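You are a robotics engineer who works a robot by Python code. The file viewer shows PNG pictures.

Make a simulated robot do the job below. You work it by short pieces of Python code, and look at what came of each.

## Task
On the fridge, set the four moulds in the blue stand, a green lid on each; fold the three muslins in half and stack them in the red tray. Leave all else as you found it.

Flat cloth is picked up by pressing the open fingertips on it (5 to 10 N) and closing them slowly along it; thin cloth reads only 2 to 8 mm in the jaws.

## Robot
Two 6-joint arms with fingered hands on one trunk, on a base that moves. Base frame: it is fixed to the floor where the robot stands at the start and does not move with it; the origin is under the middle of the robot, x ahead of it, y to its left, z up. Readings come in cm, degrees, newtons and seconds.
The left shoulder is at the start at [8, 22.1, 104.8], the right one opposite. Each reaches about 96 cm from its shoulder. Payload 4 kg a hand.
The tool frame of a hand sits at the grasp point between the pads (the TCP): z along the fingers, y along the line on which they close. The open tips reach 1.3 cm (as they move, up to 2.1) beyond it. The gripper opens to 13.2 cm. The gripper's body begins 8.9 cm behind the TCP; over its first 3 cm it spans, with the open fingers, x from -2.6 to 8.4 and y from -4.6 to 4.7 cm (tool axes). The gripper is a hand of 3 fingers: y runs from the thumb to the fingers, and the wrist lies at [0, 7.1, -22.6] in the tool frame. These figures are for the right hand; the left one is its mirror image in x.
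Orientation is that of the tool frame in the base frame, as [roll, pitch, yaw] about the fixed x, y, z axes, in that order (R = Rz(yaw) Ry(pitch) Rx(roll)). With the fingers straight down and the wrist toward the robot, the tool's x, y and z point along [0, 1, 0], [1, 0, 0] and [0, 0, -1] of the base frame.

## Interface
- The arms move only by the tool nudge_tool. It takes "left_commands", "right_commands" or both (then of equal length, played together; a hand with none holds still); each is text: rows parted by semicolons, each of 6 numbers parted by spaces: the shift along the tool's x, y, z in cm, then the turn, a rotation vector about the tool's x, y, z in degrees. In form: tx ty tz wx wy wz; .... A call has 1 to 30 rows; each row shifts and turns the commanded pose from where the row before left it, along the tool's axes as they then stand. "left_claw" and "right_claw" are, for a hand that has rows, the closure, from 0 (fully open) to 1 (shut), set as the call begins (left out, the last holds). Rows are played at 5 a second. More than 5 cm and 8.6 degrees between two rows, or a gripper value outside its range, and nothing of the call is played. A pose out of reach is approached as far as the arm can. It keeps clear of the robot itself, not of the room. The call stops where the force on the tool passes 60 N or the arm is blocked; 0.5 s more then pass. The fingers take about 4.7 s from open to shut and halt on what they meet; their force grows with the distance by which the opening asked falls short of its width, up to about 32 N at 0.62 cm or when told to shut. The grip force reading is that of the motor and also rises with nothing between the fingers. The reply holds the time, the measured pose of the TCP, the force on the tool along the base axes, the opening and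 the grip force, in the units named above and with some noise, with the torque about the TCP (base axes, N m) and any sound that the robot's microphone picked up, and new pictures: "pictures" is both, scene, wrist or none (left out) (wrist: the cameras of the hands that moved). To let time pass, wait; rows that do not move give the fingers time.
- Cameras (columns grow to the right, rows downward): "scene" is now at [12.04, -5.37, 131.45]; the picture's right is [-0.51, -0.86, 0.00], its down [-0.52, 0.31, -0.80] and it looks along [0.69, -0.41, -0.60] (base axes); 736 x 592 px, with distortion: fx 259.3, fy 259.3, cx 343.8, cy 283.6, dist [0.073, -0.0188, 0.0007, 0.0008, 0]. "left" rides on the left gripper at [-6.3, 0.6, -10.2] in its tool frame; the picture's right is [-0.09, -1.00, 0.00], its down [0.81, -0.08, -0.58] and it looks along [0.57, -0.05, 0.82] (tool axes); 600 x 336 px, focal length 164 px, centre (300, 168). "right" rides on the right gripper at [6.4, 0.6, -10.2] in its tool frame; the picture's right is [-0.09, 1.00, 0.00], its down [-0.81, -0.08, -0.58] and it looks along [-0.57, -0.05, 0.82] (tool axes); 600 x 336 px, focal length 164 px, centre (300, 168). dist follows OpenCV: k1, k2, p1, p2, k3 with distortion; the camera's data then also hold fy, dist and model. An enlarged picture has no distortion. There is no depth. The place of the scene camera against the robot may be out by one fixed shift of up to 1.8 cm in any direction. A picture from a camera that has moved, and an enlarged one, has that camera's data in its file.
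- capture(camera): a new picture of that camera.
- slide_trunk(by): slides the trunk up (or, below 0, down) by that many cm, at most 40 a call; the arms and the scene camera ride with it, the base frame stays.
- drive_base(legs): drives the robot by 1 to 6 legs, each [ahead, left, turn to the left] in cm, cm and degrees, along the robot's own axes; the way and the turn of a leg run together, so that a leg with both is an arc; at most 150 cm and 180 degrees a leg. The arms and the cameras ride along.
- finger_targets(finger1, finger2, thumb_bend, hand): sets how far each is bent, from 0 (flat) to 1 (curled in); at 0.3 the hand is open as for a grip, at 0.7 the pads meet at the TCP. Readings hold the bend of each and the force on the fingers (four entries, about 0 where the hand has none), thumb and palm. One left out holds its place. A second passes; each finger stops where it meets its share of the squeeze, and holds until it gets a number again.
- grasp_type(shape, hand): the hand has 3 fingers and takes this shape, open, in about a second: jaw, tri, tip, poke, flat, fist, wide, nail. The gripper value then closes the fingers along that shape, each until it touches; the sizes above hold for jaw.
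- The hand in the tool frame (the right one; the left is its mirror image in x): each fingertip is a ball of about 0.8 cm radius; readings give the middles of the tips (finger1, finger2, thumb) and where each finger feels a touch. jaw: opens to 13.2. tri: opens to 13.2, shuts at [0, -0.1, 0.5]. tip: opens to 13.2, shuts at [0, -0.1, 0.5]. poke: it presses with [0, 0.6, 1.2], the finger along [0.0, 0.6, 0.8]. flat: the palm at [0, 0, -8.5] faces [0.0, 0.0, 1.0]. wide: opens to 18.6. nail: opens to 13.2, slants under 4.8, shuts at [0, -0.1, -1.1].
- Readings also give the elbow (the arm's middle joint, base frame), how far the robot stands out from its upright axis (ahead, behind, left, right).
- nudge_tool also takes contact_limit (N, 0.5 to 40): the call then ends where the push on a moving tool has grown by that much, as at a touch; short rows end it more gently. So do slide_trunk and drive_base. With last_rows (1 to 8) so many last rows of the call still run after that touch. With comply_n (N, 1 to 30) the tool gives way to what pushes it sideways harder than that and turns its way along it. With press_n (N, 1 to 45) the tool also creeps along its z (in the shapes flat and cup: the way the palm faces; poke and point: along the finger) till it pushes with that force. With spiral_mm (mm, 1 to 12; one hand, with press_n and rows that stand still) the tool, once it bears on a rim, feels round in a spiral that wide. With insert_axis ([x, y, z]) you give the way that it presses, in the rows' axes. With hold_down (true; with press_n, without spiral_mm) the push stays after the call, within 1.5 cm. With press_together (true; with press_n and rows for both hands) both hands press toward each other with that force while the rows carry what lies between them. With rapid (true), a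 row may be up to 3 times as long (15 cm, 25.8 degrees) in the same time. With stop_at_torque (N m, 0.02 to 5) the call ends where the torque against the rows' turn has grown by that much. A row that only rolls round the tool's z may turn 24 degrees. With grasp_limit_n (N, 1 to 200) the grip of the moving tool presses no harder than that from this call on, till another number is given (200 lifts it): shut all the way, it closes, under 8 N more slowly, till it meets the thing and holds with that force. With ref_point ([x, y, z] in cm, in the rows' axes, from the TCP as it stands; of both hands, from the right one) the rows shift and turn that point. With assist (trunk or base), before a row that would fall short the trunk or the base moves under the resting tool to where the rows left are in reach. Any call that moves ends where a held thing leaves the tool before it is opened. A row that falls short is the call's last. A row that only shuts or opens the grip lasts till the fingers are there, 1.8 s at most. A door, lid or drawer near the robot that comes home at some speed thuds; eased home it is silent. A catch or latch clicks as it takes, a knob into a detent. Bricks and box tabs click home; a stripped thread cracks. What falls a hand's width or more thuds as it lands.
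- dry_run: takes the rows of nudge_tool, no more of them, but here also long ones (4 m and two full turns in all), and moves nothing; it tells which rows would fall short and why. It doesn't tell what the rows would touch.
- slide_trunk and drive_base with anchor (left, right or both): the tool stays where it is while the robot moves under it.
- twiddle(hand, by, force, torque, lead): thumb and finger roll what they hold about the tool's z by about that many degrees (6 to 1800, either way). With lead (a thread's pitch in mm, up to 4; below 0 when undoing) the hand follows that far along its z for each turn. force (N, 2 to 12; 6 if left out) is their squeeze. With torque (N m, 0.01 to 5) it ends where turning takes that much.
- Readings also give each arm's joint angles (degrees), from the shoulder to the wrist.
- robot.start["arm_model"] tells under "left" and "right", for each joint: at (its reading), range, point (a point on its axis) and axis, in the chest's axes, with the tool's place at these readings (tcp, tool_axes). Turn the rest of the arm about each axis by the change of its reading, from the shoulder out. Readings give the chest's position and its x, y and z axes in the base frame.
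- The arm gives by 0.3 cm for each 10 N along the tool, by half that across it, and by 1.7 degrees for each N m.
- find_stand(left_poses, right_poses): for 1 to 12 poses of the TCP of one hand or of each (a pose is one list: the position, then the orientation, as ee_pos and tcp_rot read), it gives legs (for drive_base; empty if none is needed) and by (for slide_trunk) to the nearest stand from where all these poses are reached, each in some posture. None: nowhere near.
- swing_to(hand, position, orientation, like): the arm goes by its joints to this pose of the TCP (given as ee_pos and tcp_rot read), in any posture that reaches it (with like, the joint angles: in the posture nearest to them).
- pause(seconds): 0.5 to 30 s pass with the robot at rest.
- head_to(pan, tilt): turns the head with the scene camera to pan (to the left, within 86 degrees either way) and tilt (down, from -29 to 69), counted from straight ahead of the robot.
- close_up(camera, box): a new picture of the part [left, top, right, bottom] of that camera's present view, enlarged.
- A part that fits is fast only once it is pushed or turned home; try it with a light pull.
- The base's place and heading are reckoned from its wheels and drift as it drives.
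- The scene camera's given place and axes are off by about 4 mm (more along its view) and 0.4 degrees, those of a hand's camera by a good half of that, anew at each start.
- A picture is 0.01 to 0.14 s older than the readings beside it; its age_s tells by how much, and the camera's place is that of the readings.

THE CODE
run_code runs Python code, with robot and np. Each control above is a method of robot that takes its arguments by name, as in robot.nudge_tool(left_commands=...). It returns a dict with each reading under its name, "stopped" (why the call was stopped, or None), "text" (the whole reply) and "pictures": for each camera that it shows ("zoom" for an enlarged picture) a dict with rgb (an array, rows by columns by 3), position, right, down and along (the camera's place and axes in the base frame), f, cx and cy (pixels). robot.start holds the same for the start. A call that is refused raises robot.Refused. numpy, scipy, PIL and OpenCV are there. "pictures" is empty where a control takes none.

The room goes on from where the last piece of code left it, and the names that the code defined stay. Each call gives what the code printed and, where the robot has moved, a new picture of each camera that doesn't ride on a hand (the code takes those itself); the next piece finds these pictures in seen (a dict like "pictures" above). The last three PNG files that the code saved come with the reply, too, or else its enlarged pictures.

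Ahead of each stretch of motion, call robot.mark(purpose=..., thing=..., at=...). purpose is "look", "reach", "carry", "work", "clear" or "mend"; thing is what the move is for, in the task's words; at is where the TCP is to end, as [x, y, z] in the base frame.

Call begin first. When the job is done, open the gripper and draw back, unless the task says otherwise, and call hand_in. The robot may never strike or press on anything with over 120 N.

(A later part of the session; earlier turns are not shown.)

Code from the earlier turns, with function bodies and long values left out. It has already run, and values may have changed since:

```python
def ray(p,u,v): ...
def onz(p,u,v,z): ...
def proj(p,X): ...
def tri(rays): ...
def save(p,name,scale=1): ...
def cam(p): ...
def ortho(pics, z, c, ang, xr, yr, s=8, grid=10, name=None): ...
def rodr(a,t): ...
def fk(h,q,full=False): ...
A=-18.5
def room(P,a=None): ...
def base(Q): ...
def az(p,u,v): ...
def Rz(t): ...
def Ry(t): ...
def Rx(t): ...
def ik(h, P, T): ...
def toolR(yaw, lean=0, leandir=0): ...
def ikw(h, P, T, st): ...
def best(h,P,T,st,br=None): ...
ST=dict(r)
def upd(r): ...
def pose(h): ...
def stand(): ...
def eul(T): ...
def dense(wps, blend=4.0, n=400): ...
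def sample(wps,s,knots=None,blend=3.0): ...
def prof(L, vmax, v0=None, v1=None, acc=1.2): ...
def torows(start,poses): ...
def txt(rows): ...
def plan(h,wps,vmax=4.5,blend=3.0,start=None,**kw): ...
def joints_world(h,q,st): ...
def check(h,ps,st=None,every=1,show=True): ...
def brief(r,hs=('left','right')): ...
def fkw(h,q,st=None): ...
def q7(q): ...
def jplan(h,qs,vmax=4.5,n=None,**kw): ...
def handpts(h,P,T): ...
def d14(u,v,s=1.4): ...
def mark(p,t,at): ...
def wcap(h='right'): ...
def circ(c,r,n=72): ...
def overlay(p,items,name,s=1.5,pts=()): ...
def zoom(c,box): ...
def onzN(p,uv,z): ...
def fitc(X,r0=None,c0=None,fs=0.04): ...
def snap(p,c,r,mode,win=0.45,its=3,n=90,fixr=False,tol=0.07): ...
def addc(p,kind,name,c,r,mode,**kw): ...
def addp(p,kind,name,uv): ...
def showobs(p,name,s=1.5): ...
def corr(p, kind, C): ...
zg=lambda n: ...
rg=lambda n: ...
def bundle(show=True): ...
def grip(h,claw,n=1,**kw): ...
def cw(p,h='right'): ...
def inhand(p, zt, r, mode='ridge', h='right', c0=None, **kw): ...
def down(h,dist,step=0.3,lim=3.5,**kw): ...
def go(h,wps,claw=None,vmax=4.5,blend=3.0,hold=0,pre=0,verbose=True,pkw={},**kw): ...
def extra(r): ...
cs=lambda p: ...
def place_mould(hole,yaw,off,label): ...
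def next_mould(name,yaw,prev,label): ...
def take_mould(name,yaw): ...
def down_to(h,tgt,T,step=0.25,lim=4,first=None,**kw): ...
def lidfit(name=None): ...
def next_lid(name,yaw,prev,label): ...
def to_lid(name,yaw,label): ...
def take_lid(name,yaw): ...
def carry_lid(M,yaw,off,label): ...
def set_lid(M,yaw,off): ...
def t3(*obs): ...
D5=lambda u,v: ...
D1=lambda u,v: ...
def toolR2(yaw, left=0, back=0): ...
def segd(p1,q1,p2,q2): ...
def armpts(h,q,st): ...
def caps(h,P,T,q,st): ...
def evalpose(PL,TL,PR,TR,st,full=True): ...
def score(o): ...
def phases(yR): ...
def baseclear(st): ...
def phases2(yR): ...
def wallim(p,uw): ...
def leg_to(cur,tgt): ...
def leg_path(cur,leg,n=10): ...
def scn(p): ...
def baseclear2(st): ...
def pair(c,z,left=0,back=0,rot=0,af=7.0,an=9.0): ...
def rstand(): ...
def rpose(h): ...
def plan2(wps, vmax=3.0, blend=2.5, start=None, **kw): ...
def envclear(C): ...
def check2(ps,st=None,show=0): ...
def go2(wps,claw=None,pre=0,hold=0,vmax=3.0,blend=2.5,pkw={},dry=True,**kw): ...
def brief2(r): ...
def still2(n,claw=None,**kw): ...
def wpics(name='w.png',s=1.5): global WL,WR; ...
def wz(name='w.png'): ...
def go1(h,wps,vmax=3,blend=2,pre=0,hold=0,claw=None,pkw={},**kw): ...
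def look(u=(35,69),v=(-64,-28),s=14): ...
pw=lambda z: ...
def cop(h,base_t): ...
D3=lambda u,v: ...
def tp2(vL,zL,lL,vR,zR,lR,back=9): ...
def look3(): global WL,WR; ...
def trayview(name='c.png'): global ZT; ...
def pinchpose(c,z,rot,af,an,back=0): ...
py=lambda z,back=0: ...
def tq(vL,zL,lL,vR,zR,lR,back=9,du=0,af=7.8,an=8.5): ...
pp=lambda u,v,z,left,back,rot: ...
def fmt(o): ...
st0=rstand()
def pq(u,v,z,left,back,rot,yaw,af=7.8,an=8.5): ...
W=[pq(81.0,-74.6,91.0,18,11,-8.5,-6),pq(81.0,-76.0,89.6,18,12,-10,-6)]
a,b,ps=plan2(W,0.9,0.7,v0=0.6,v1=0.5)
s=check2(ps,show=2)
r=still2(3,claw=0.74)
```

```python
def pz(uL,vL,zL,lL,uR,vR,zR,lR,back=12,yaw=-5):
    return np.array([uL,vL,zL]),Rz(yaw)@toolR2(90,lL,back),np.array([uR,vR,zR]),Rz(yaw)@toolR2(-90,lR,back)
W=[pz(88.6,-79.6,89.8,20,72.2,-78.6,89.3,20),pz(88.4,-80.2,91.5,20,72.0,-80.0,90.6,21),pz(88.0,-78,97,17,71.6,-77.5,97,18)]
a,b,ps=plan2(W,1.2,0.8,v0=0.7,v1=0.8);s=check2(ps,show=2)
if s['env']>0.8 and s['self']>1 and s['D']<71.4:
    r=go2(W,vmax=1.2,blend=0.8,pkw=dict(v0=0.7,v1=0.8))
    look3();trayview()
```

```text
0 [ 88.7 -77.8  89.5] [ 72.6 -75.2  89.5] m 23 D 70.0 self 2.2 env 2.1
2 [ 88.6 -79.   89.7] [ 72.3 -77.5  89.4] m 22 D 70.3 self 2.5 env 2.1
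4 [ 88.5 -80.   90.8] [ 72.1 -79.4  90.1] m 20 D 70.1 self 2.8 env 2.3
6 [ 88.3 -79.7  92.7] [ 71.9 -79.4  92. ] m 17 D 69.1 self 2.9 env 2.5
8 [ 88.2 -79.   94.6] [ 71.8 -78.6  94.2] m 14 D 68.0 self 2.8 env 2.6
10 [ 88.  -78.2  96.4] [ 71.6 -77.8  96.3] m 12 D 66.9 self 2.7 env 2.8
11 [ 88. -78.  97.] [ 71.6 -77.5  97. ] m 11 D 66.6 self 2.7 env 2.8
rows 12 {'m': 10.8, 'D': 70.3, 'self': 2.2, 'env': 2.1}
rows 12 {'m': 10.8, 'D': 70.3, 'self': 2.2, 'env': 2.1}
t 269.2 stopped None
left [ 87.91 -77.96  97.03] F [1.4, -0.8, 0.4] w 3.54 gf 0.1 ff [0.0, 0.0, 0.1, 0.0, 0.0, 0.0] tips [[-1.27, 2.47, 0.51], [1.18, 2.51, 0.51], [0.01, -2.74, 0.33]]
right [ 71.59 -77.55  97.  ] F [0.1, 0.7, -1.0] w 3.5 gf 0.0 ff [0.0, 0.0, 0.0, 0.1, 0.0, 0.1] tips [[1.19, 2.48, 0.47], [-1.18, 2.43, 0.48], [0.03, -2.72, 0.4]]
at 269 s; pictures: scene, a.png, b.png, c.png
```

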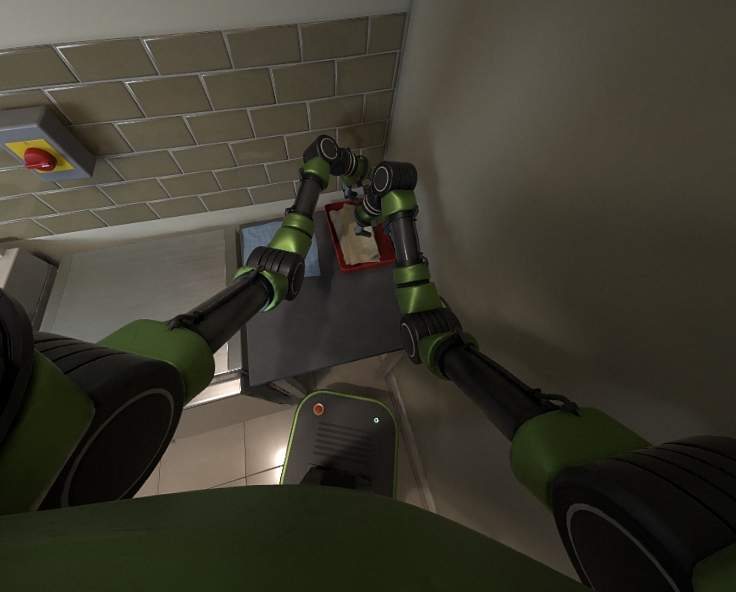

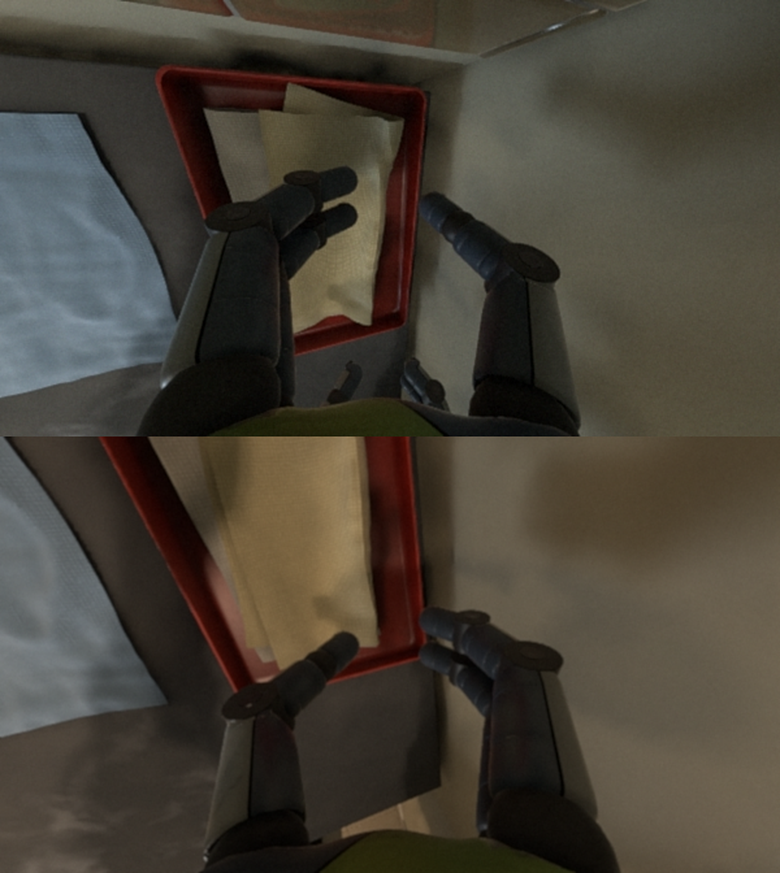

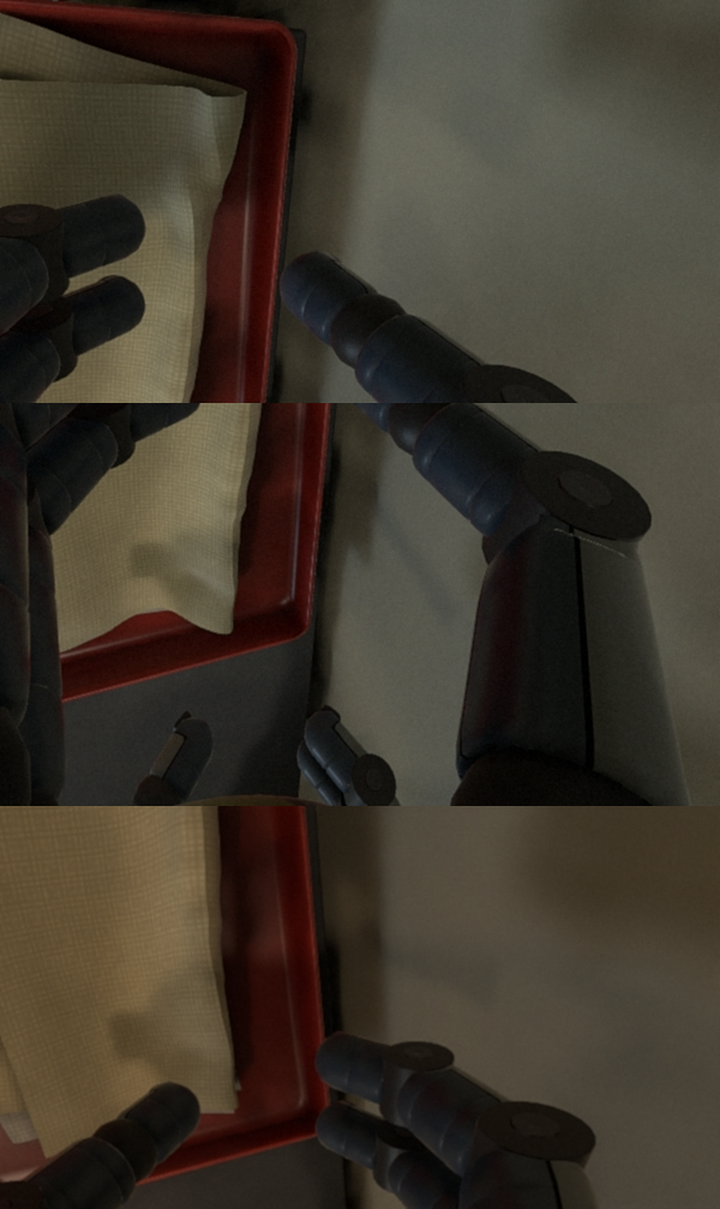

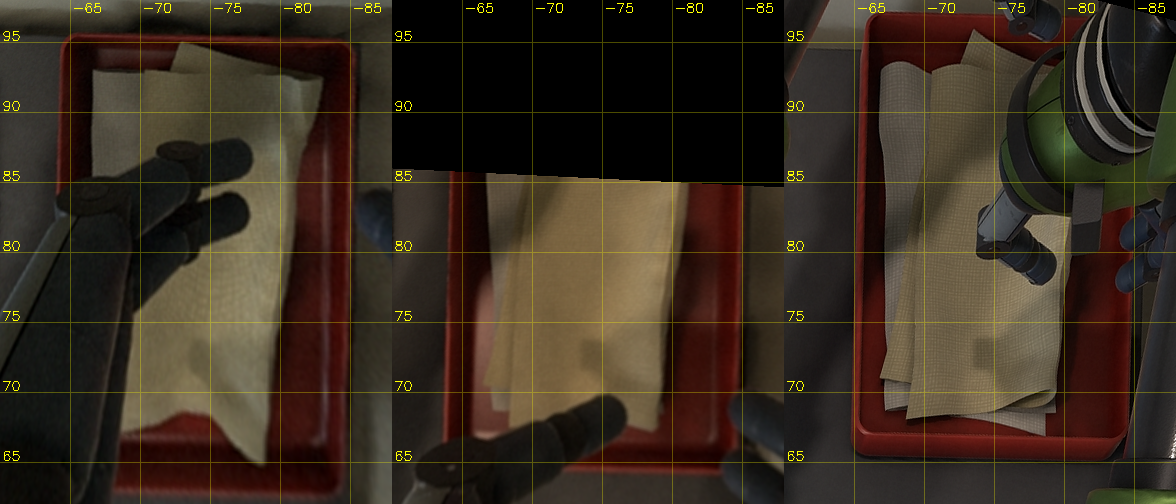

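```python
ZA=zoom('left',[150,50,330,150]);ZB=cw(zoom('right',[160,110,320,200]));ZC=scn(zoom('scene',[320,195,400,275]))
save(np.vstack([ZA['rgb'],ZB['rgb']]),'a.png',1.5);save(ZC['rgb'],'b.png',1.5)
i1=ortho([ZA],86.3,(0,0),A,(86,98),(-84,-64),s=30,grid=2);i2=ortho([ZC],86.3,(0,0),A,(86,98),(-84,-64),s=30,grid=2)
i3=ortho([ZB],86.3,(0,0),A,(65,77),(-84,-64),s=30,grid=2);i4=ortho([ZC],86.3,(0,0),A,(65,77),(-84,-64),s=30,grid=2)
save(np.vstack([np.hstack([i1,i2]),np.hstack([i3,i4])]),'c.png')
```

```text
at 269 s; pictures: a.png, b.png, c.png
```

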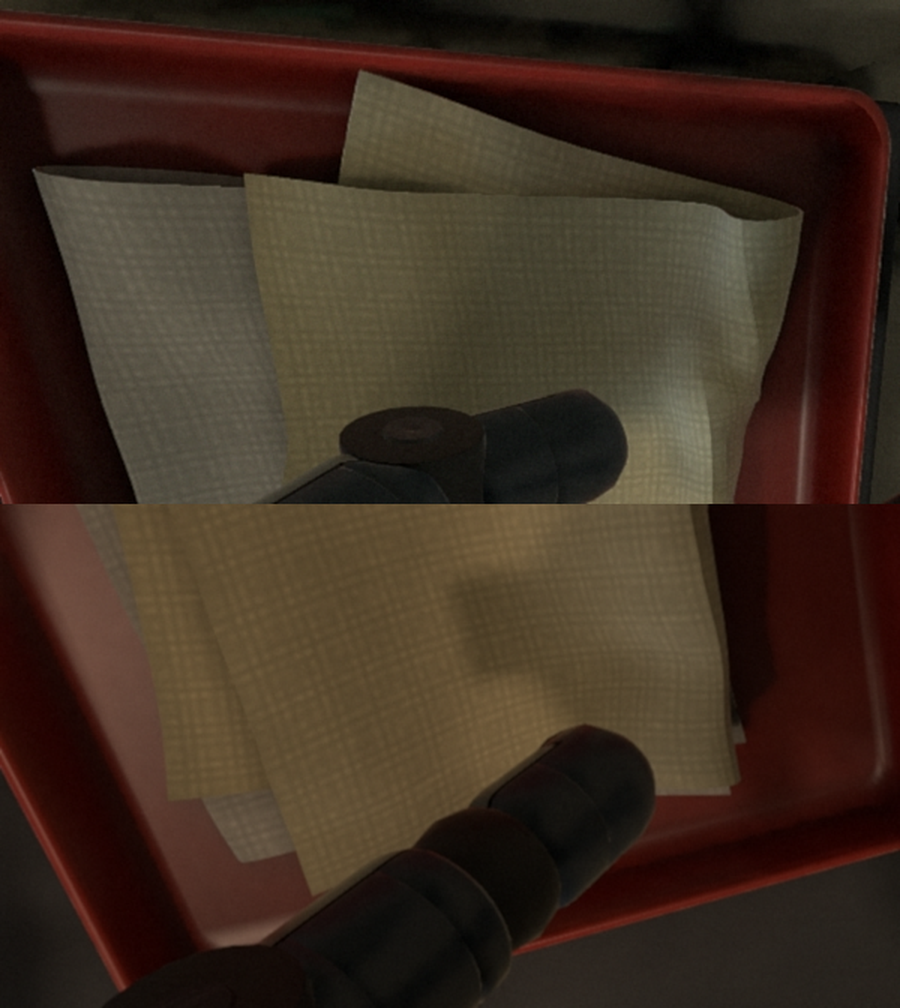

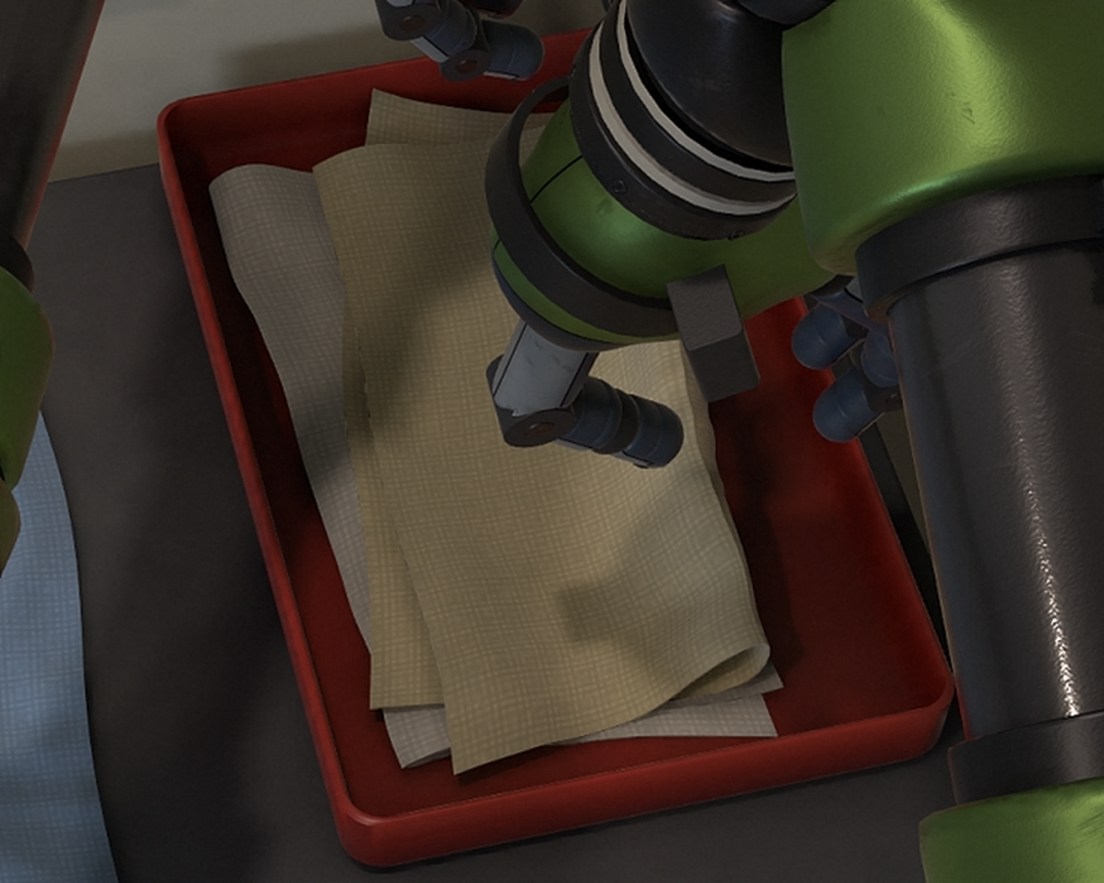

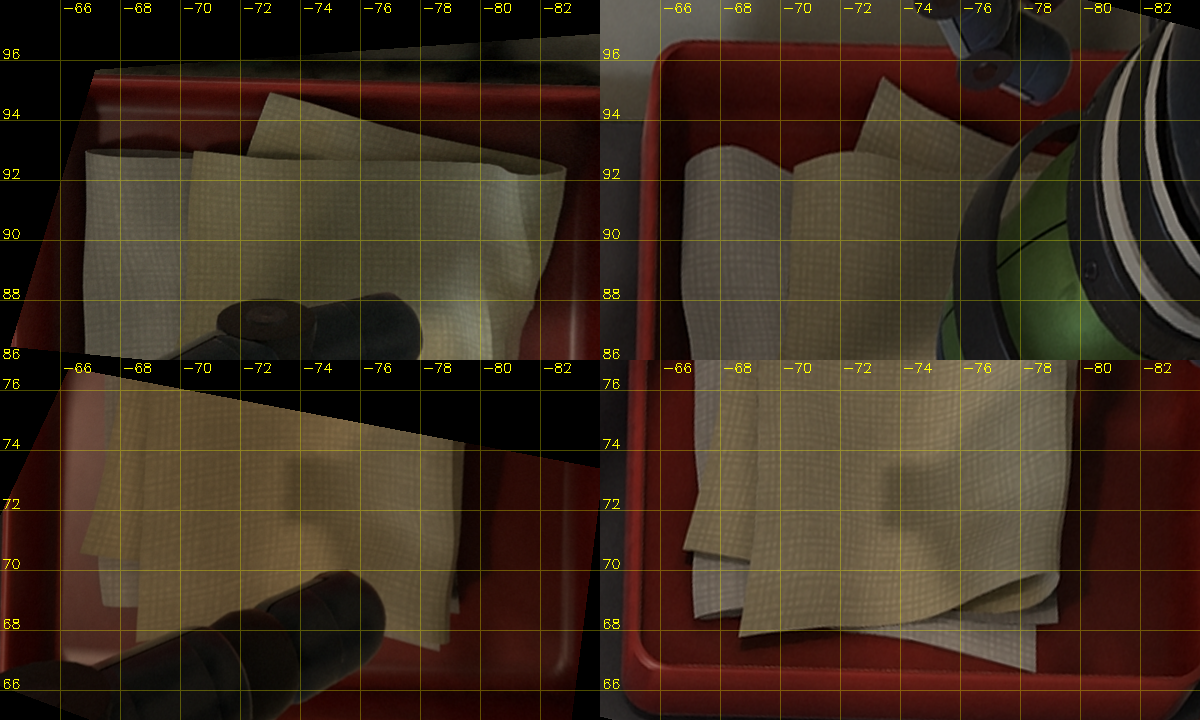

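```python
def tippose(tipc,T,off): return np.array(tipc,float)-T@np.array(off,float),T
offR=[-1.18,2.43,0.48];offL=[0,0.12,0.56]
for lb,ll,rb in ((25,15,20),(30,15,20),(30,20,24),(35,15,24)):
    TL=Rz(-2)@toolR2(90,ll,lb);TR=Rz(-2)@toolR2(-90,1,rb)
    p=(*tippose((92.2,-70.85,86.9),TL,offL),*tippose((71.4,-67.35,86.9),TR,offR))
    q=(*tippose((92.2,-70.85,86.9),TL,offL),*tippose((69.4,-67.35,86.9),TR,offR))
    print(lb,ll,rb,p[0].round(1),p[2].round(1),fmt(evalpose(*p,rstand())),'|',fmt(evalpose(*q,rstand())))
```

```text
25 15 20 [ 92.  -70.8  87.4] [ 72.4 -64.9  87.7] m 34.0 D 67.2 self 3.1 env 1.7 | m 32.7 D 67.2 self 5.0 env 1.7
30 15 20 [ 91.9 -70.8  87.4] [ 72.4 -64.9  87.7] m 34.0 D 66.3 self 1.6 env 2.8 | m 32.7 D 66.3 self 3.4 env 2.8
30 20 24 [ 91.9 -70.8  87.4] [ 72.4 -64.9  87.8] m 36.7 D 66.4 self 2.7 env 2.8 | m 35.6 D 66.4 self 4.6 env 2.8
35 15 24 [ 91.9 -70.8  87.4] [ 72.4 -64.9  87.8] m 36.7 D 65.6 self 0.8 env 3.4 | m 35.6 D 65.6 self 2.6 env 3.4
at 269 s; pictures: none, as the robot has not moved
```

```python
TLp=Rz(-2)@toolR2(90,15,28);TRp=Rz(-2)@toolR2(-90,1,22)
def tips2(a,b): return (*tippose(a,TLp,offL),*tippose(b,TRp,offR))
mark('mend','yellow muslin',base(tips2((92.2,-70.85,86.9),(71.4,-67.35,86.9))[2]))
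r=upd(robot.grasp_type(shape='poke',hand='left'));brief2(r)
W=[tips2((91.9,-71.5,92),(71.4,-68.0,92)),tips2((92.1,-70.85,88.5),(71.4,-67.35,88.4))]
a,b,ps=plan2(W,2.0,2.0,v0=1.0,v1=0.6);s=check2(ps,show=3)
```

```text
t 270.8 stopped None
left [ 87.91 -77.97  97.03] F [1.6, -1.0, 0.1] w 0.0 gf 0.0 ff [0.0, 0.0, 0.0, 0.0, 0.0, 0.0] tips [[-1.24, 1.43, -2.02], [1.13, 1.28, -2.09], [0.0, 2.45, -1.43]]
right [ 71.6  -77.53  97.  ] F [-0.1, 0.5, -1.1] w 3.5 gf 0.1 ff [0.0, 0.0, 0.0, 0.0, 0.1, 0.0] tips [[1.19, 2.48, 0.47], [-1.18, 2.43, 0.48], [0.03, -2.72, 0.4]]
0 [ 88.2 -77.5  96.7] [ 71.7 -76.6  96.7] m 12 D 66.2 self 2.6 env 2.9
3 [ 89.8 -74.6  94.7] [ 72.  -71.3  94.8] m 19 D 65.0 self 2.7 env 2.8
6 [ 91.4 -71.8  92.5] [ 72.3 -66.3  92.8] m 28 D 64.4 self 2.4 env 2.7
9 [ 91.8 -70.8  89. ] [ 72.4 -64.9  89.2] m 33 D 65.7 self 2.5 env 2.5
rows 10 {'m': 11.7, 'D': 66.2, 'self': 2.4, 'env': 2.5}
at 271 s; pictures: scene
```

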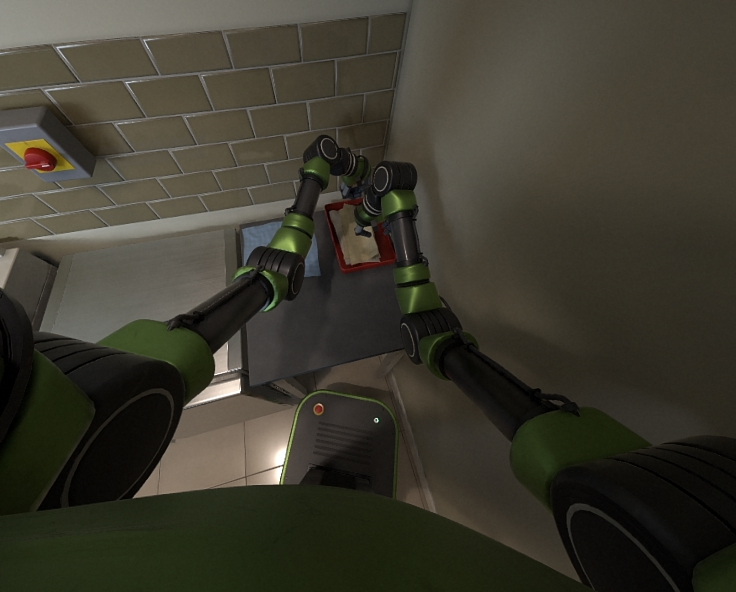

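```python
print(r['text'][:2500]);rr=robot.capture(camera='left');print(rr['text'][:1500]);wpics('a.png',1.4)
```

```text
t: 270.8
left_ee_pos: [58.63, -101.84, 97.03]
left_tcp_rot: [-162.2, 11.4, 160.2]
left_ft_force: [1.6, -1.0, 0.1]
left_wrist_torque: [0.12, 0.25, -0.14]
left_grip_width: 0.0
left_grip_force: 0.0
left_shape: poke
left_bend: [0.74, 0.75, 0.78]
left_finger forces: [0.0, 0.0, 0.0, 0.0, 0.0, 0.0]
left_fingertips: [[-1.24, 1.43, -2.02], [1.13, 1.28, -2.09], [0.0, 2.45, -1.43]]
left_joint angles: [-4.8, 42.9, 0.0, 58.5, 48.9, -67.8, 106.3]
left_elbow: [36.1, -62.2, 113.2]
right_ee_pos: [43.3, -96.24, 97.0]
right_tcp_rot: [161.8, -11.2, -19.5]
right_ft_force: [-0.1, 0.5, -1.1]
right_wrist_torque: [-0.12, -0.08, -0.02]
right_grip_width: 3.5
right_grip_force: 0.1
right_shape: jaw
right_bend: [0.59, 0.6, 0.59]
right_finger forces: [0.0, 0.0, 0.0, 0.0, 0.1, 0.0]
right_fingertips: [[1.19, 2.48, 0.47], [-1.18, 2.43, 0.48], [0.03, -2.72, 0.4]]
right_joint angles: [-21.2, 32.5, 0.0, 84.2, 23.0, -104.9, 94.0]
right_elbow: [8.7, -82.3, 108.4]
trunk travel left (down, up): [-63.2, 20.8]
robot x, y, heading: [-4.25, -51.72, -42.9]
stands out: [84.0, 29.0, 30.0, 31.0]
chest position: [-3.43, -52.33, 138.03]
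chest axes: [[0.7337, -0.6794, -0.0036], [0.6794, 0.7337, -0.0004], [0.0029, -0.0022, 1.0]]
head pan, tilt: [9.9, 62.1]
taken
at 271 s; pictures: a.png
```

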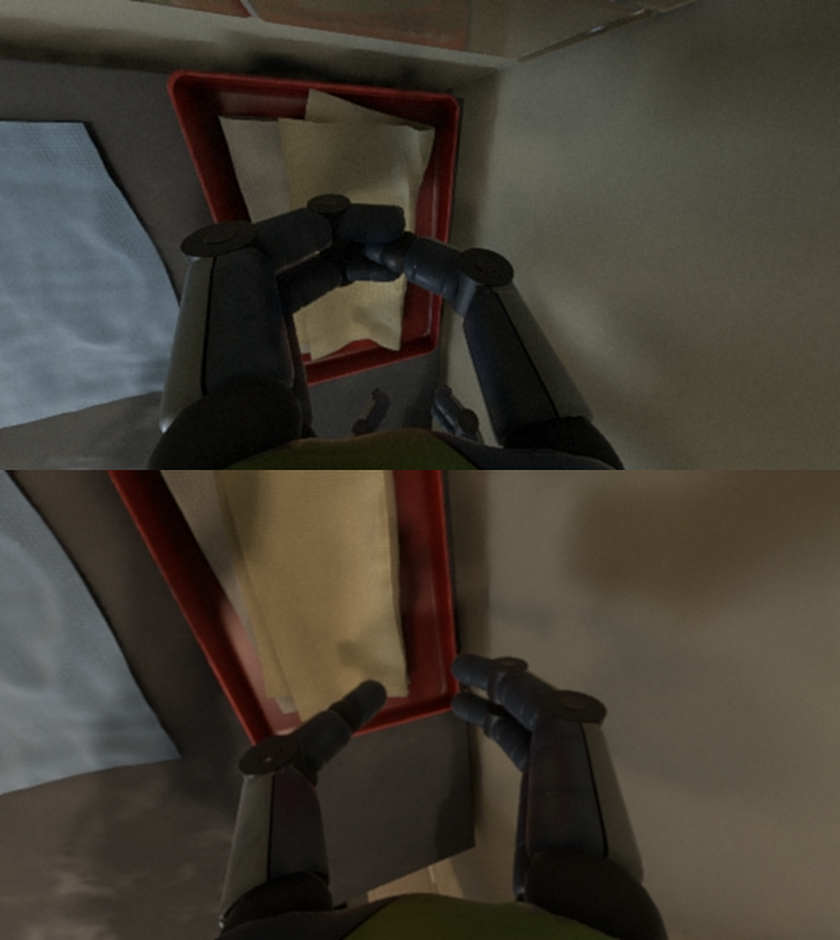

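```python
TLp=Rz(-2)@toolR2(90,5,28)
W=[tips2((92.0,-71.0,91.0),(71.4,-67.5,90.6))]
a,b,ps=plan2(W,2.2,2.0,v0=1.0,v1=0.8);s=check2(ps,show=3)
if s['env']>0.8 and s['self']>1 and s['D']<71.4:
    r=upd(robot.nudge_tool(left_commands=txt(a),right_commands=txt(b),left_claw=0.0));brief2(r);print(r['left_bend'])
    wpics('a.png',1.4);ZC=scn(zoom('scene',[310,185,400,275]));save(ZC['rgb'],'b.png',1.4)
```

```text
0 [ 88.2 -77.5  96.7] [ 71.7 -76.7  96.6] m 12 D 66.3 self 2.6 env 2.9
3 [ 89.9 -74.4  94.2] [ 72.  -71.1  94.1] m 20 D 65.4 self 2.6 env 2.8
6 [ 91.5 -71.4  91.8] [ 72.4 -65.8  91.7] m 29 D 65.0 self 2.2 env 2.7
7 [ 91.7 -71.1  91.5] [ 72.4 -65.1  91.4] m 31 D 65.0 self 1.9 env 2.6
rows 8 {'m': 11.7, 'D': 66.3, 'self': 1.9, 'env': 2.6}
t 274.0 stopped None
left [ 91.89 -71.02  91.52] F [1.7, -0.4, 0.4] w 0.0 gf 0.0 ff [0.0, 0.1, 0.0, 0.0, 0.0, 0.1] tips [[-1.21, 1.62, -2.55], [1.22, 1.42, -2.46], [-0.09, 2.5, -1.83]]
right [ 72.41 -65.05  91.45] F [-0.3, 0.3, 0.7] w 3.5 gf 0.0 ff [0.1, 0.0, 0.0, 0.1, 0.1, 0.0] tips [[1.19, 2.48, 0.47], [-1.18, 2.43, 0.48], [0.03, -2.72, 0.4]]
[0.74, 0.75, 0.86]
at 274 s; pictures: scene, a.png, b.png
```

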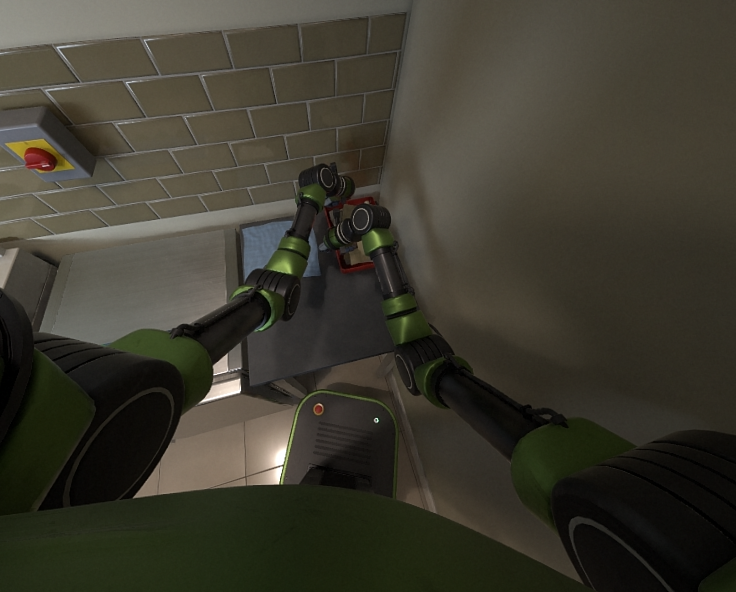

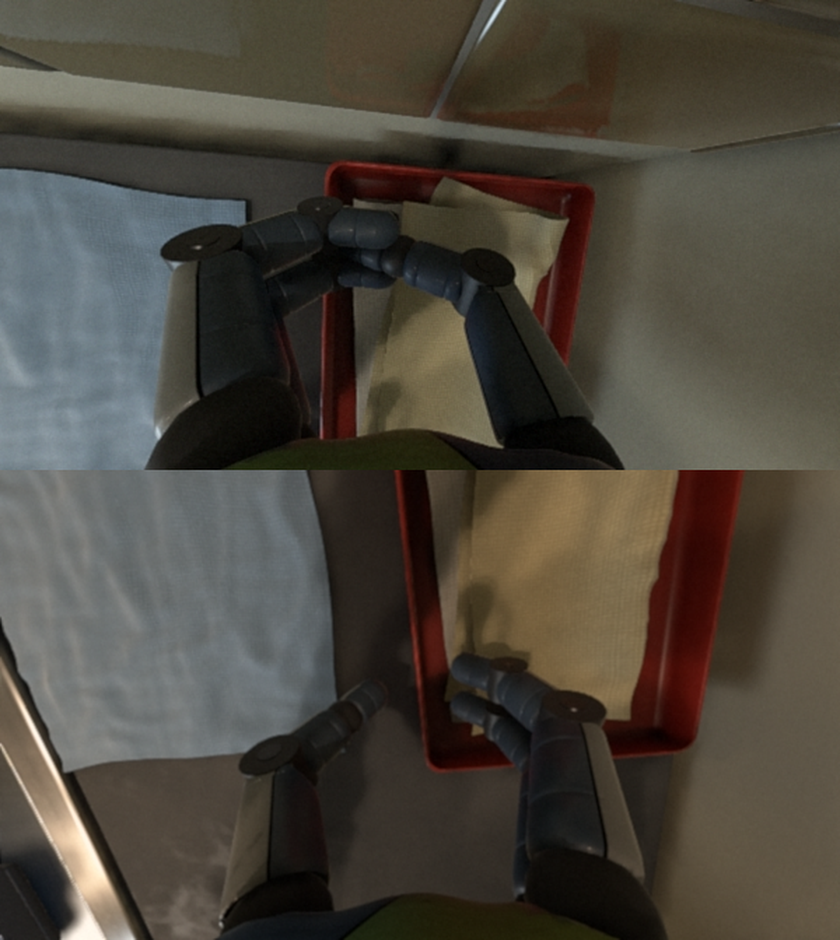

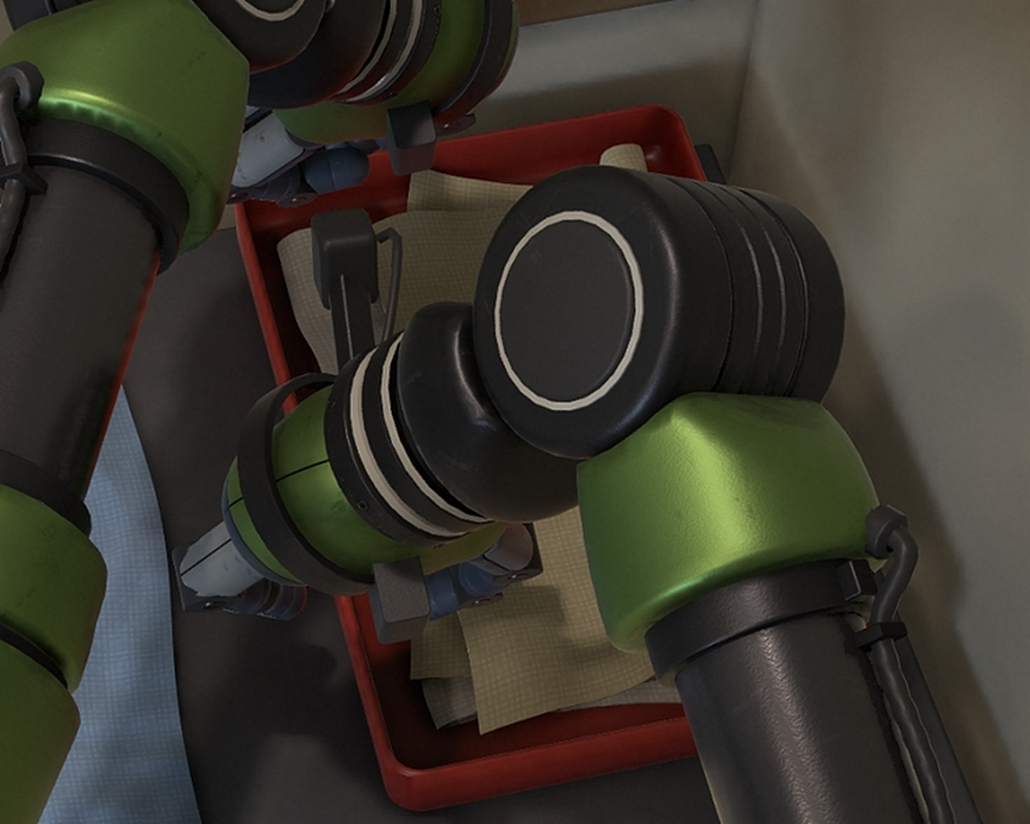

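```python
r=upd(robot.grasp_type(shape='jaw',hand='left'));brief2(r);print(r['left_bend'])
wpics('a.png',1.4)
```

```text
t 274.9 stopped None
left [ 91.89 -71.02  91.52] F [1.9, -0.5, 0.7] w 13.2 gf 0.0 ff [0.0, 0.1, 0.1, 0.1, 0.1, 0.0] tips [[-1.17, 7.71, 0.43], [1.15, 7.55, 0.5], [0.01, -7.53, 0.43]]
right [ 72.41 -65.04  91.45] F [-0.3, 0.2, 0.6] w 3.5 gf 0.0 ff [0.0, 0.0, 0.1, 0.0, 0.0, 0.0] tips [[1.19, 2.48, 0.47], [-1.18, 2.43, 0.48], [0.03, -2.72, 0.4]]
[0.26, 0.28, 0.09]
at 275 s; pictures: scene, a.png
```

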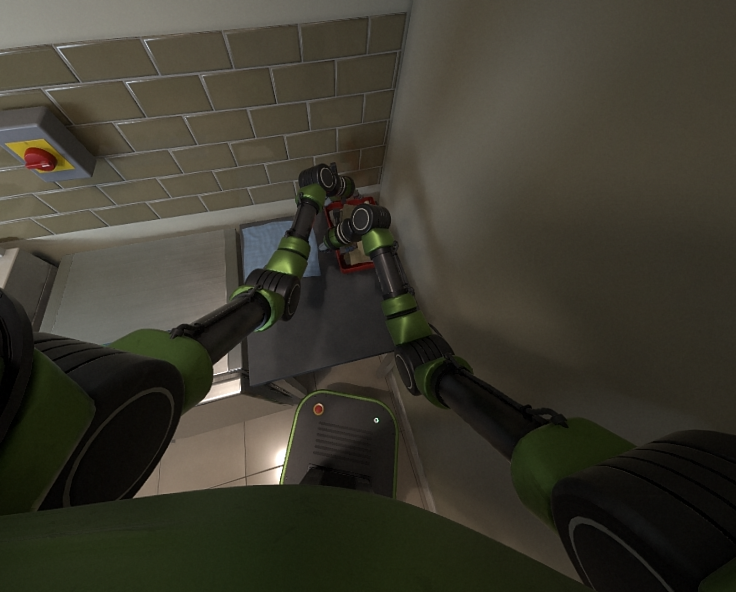

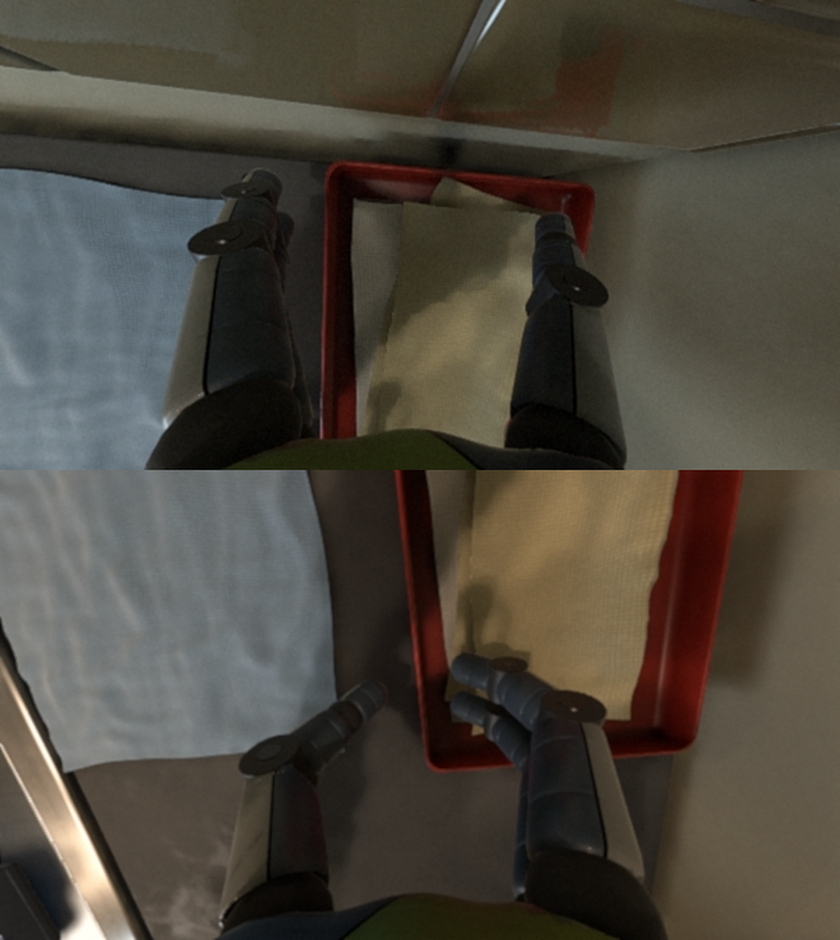

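```python
offL=[0.01,-7.53,0.43];TLp=Rz(-2)@toolR2(90,-4,26)
W=[tips2((92.2,-71.6,89.6),(71.4,-67.4,89.4)),tips2((92.2,-70.85,88.2),(71.4,-67.35,88.1))]
a,b,ps=plan2(W,1.8,1.0,v0=1.0,v1=0.6);s=check2(ps,show=2)
if s['env']>0.8 and s['self']>1 and s['D']<71.4:
    r=go2(W,vmax=1.8,blend=1.0,pkw=dict(v0=1.0,v1=0.6))
def tipw(h,i):
    P,T=rpose(h);return P+T@np.array(ST[h+'_fingertips'][i])
def cornerview():
    global ZC
    wpics('a.png',1.4);ZC=scn(zoom('scene',[310,185,400,275]))
    print('L thumb',tipw('left',2).round(2),'R near',tipw('right',1).round(2),'R far',tipw('right',0).round(2))
    za=zoom('left',[320,100,470,200]);zb=cw(zoom('right',[270,110,420,210]));save(np.vstack([za['rgb'],zb['rgb']]),'b.png',1.4)
    i1=ortho([za],86.3,(0,0),A,(86,98),(-84,-64),s=30,grid=2);i2=ortho([ZC],86.3,(0,0),A,(86,98),(-84,-64),s=30,grid=2)
    i3=ortho([zb],86.3,(0,0),A,(65,77),(-84,-64),s=30,grid=2);i4=ortho([ZC],86.3,(0,0),A,(65,77),(-84,-64),s=30,grid=2)
    save(np.vstack([np.hstack([i1,i2]),np.hstack([i3,i4])]),'c.png')
cornerview()
```

```text
0 [ 91.9 -70.1  91.4] [ 72.4 -65.   91.3] m 31 D 65.1 self 2.5 env 2.3
2 [ 92.1 -66.6  90.9] [ 72.4 -65.   90.7] m 32 D 64.5 self 3.6 env 2.0
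4 [ 92.3 -63.6  89.6] [ 72.4 -65.   89.4] m 33 D 64.4 self 4.4 env 1.7
5 [ 92.3 -63.4  89.1] [ 72.4 -64.9  88.9] m 34 D 64.6 self 4.5 env 1.7
rows 6 {'m': 31.0, 'D': 65.1, 'self': 2.5, 'env': 1.7}
rows 6 {'m': 31.0, 'D': 65.1, 'self': 2.5, 'env': 1.7}
t 276.7 stopped None
left [ 92.3  -63.37  89.05] F [1.1, -0.3, 1.4] w 13.18 gf 0.2 ff [0.0, 0.0, 0.0, 0.0, 0.0, 0.0] tips [[-1.17, 7.42, 0.6], [1.21, 7.43, 0.45], [-0.05, -7.55, 0.39]]
right [ 72.4  -64.96  88.91] F [-0.3, 0.5, 0.7] w 3.5 gf 0.0 ff [0.0, 0.0, 0.0, 0.0, 0.0, 0.0] tips [[1.19, 2.48, 0.47], [-1.18, 2.43, 0.48], [0.03, -2.72, 0.4]]
L thumb [ 92.25 -70.88  88.2 ] R near [ 71.4  -67.37  88.07] R far [ 73.59 -67.49  88.96]
at 277 s; pictures: scene, a.png, b.png, c.png
```

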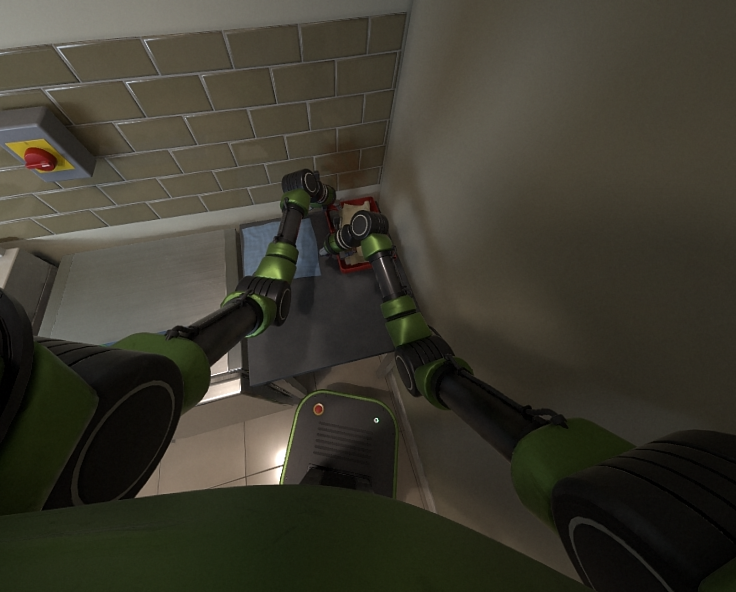

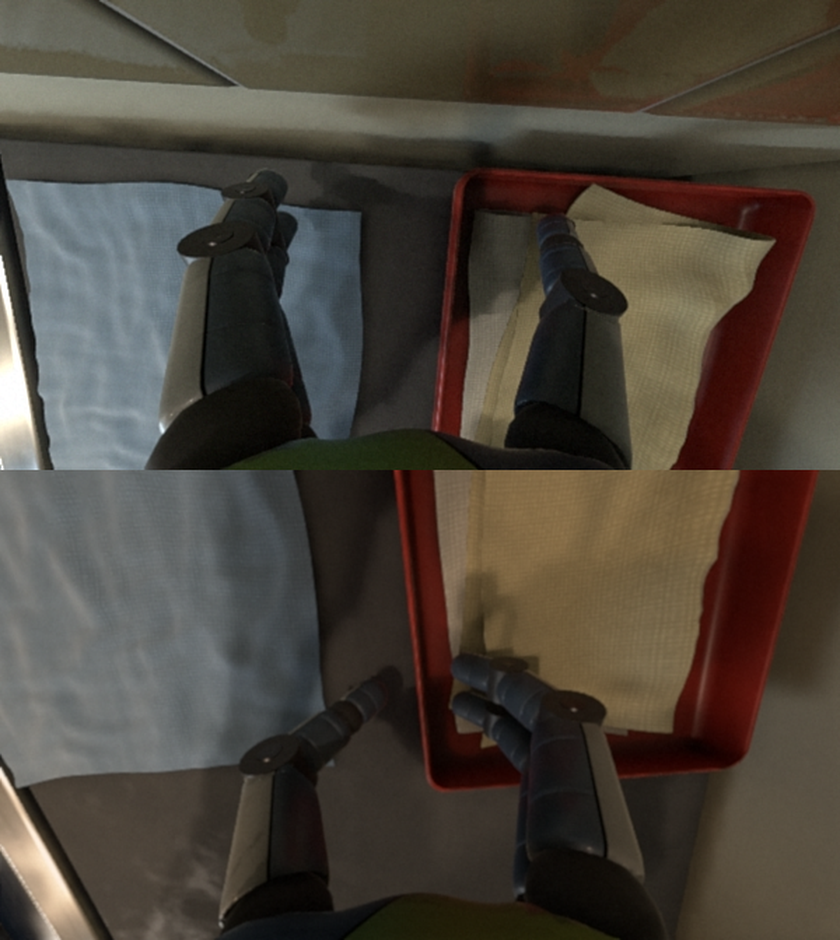

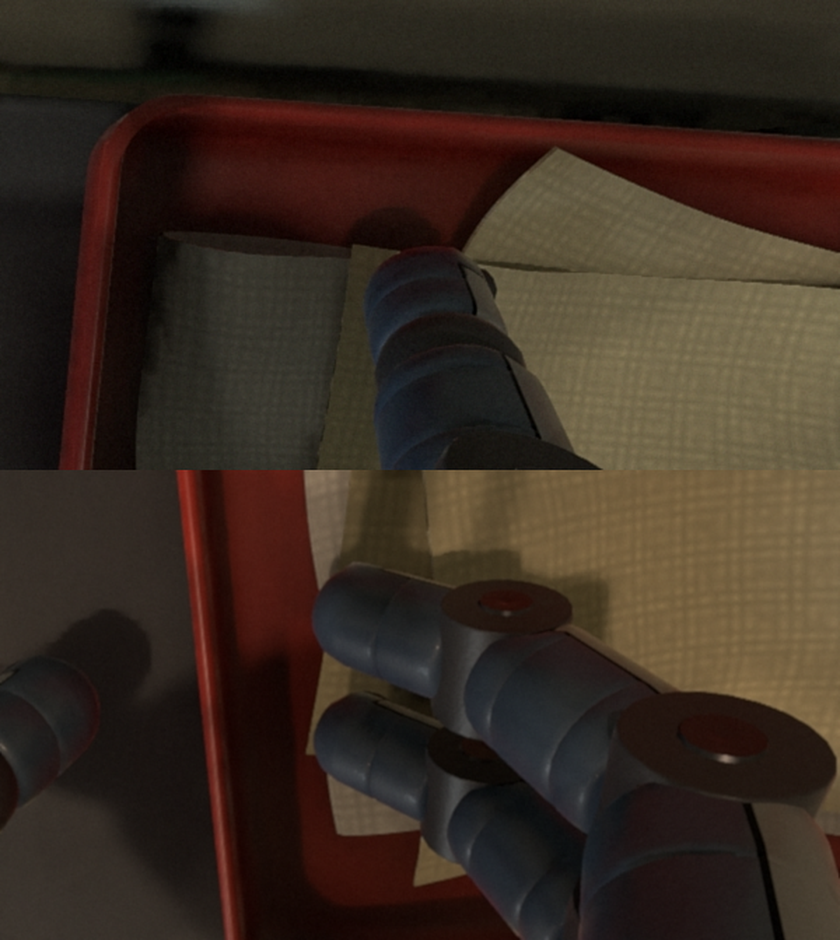

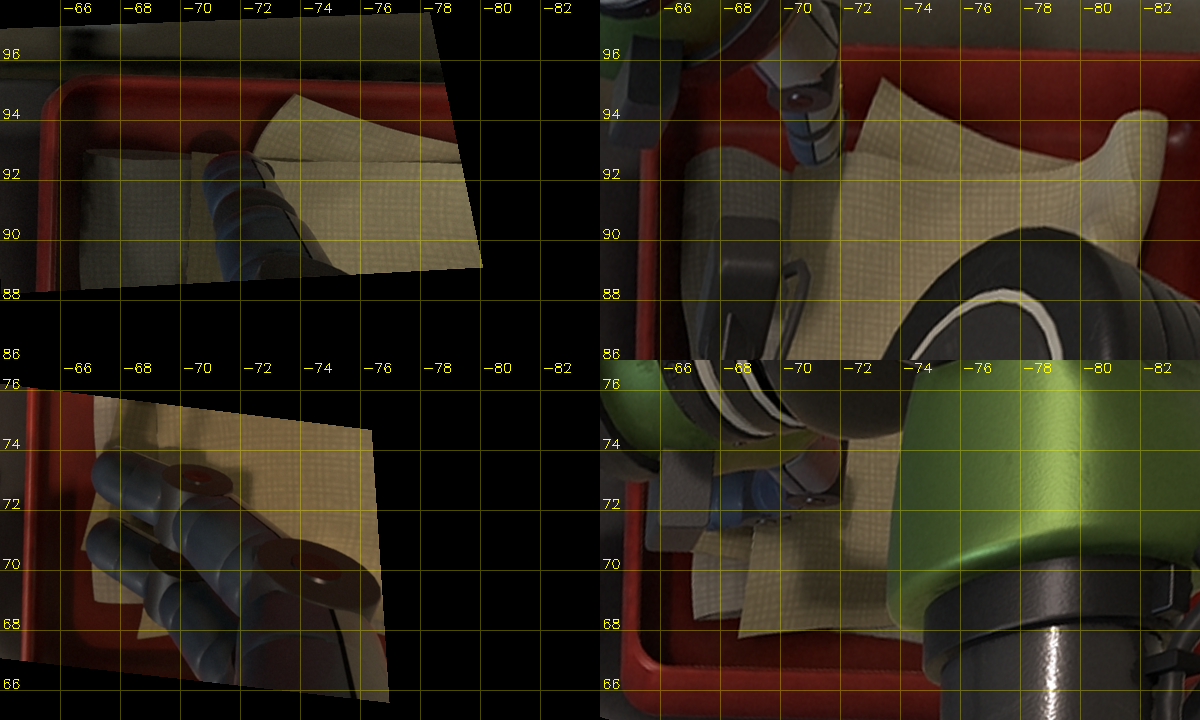

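```python
W=[tips2((92.1,-70.85,86.9),(71.35,-67.35,86.85))]
r=go2(W,vmax=0.7,blend=0.5,pkw=dict(v0=0.6,v1=0.5))
r=still2(4,press_n=5)
cornerview()
```

```text
rows 3 {'m': 34.2, 'D': 65.1, 'self': 4.4, 'env': 1.8}
t 277.8 stopped None
left [ 92.14 -63.36  87.9 ] F [1.8, -0.6, 0.6] w 13.18 gf 0.0 ff [0.0, 0.0, 0.0, 0.1, 0.1, 0.0] tips [[-1.17, 7.42, 0.6], [1.21, 7.43, 0.45], [-0.05, -7.55, 0.39]]
right [ 72.38 -64.92  87.75] F [0.1, 0.4, 0.5] w 3.5 gf 0.0 ff [0.0, 0.0, 0.1, 0.0, 0.1, 0.0] tips [[1.19, 2.48, 0.47], [-1.18, 2.43, 0.48], [0.03, -2.72, 0.4]]
t 279.0 stopped None
left [ 92.42 -63.35  87.35] F [1.9, 0.2, 4.4] w 13.18 gf 0.0 ff [0.0, 0.0, 0.0, 0.1, 0.1, 0.1] tips [[-1.17, 7.42, 0.6], [1.21, 7.43, 0.45], [0.0, -7.57, 0.37]]
right [ 72.55 -64.98  87.43] F [-0.8, 0.4, 3.2] w 3.52 gf 0.0 ff [0.0, 0.2, 0.1, 0.1, 0.0, 0.0] tips [[1.19, 2.48, 0.47], [-1.2, 2.43, 0.44], [0.03, -2.72, 0.4]]
EXTRA {'right_mean force': [-0.42, 0.48, 1.76]}
L thumb [ 92.29 -70.88  86.53] R near [ 71.51 -67.39  86.62] R far [ 73.74 -67.5   87.49]
at 279 s; pictures: scene, a.png, b.png, c.png
```

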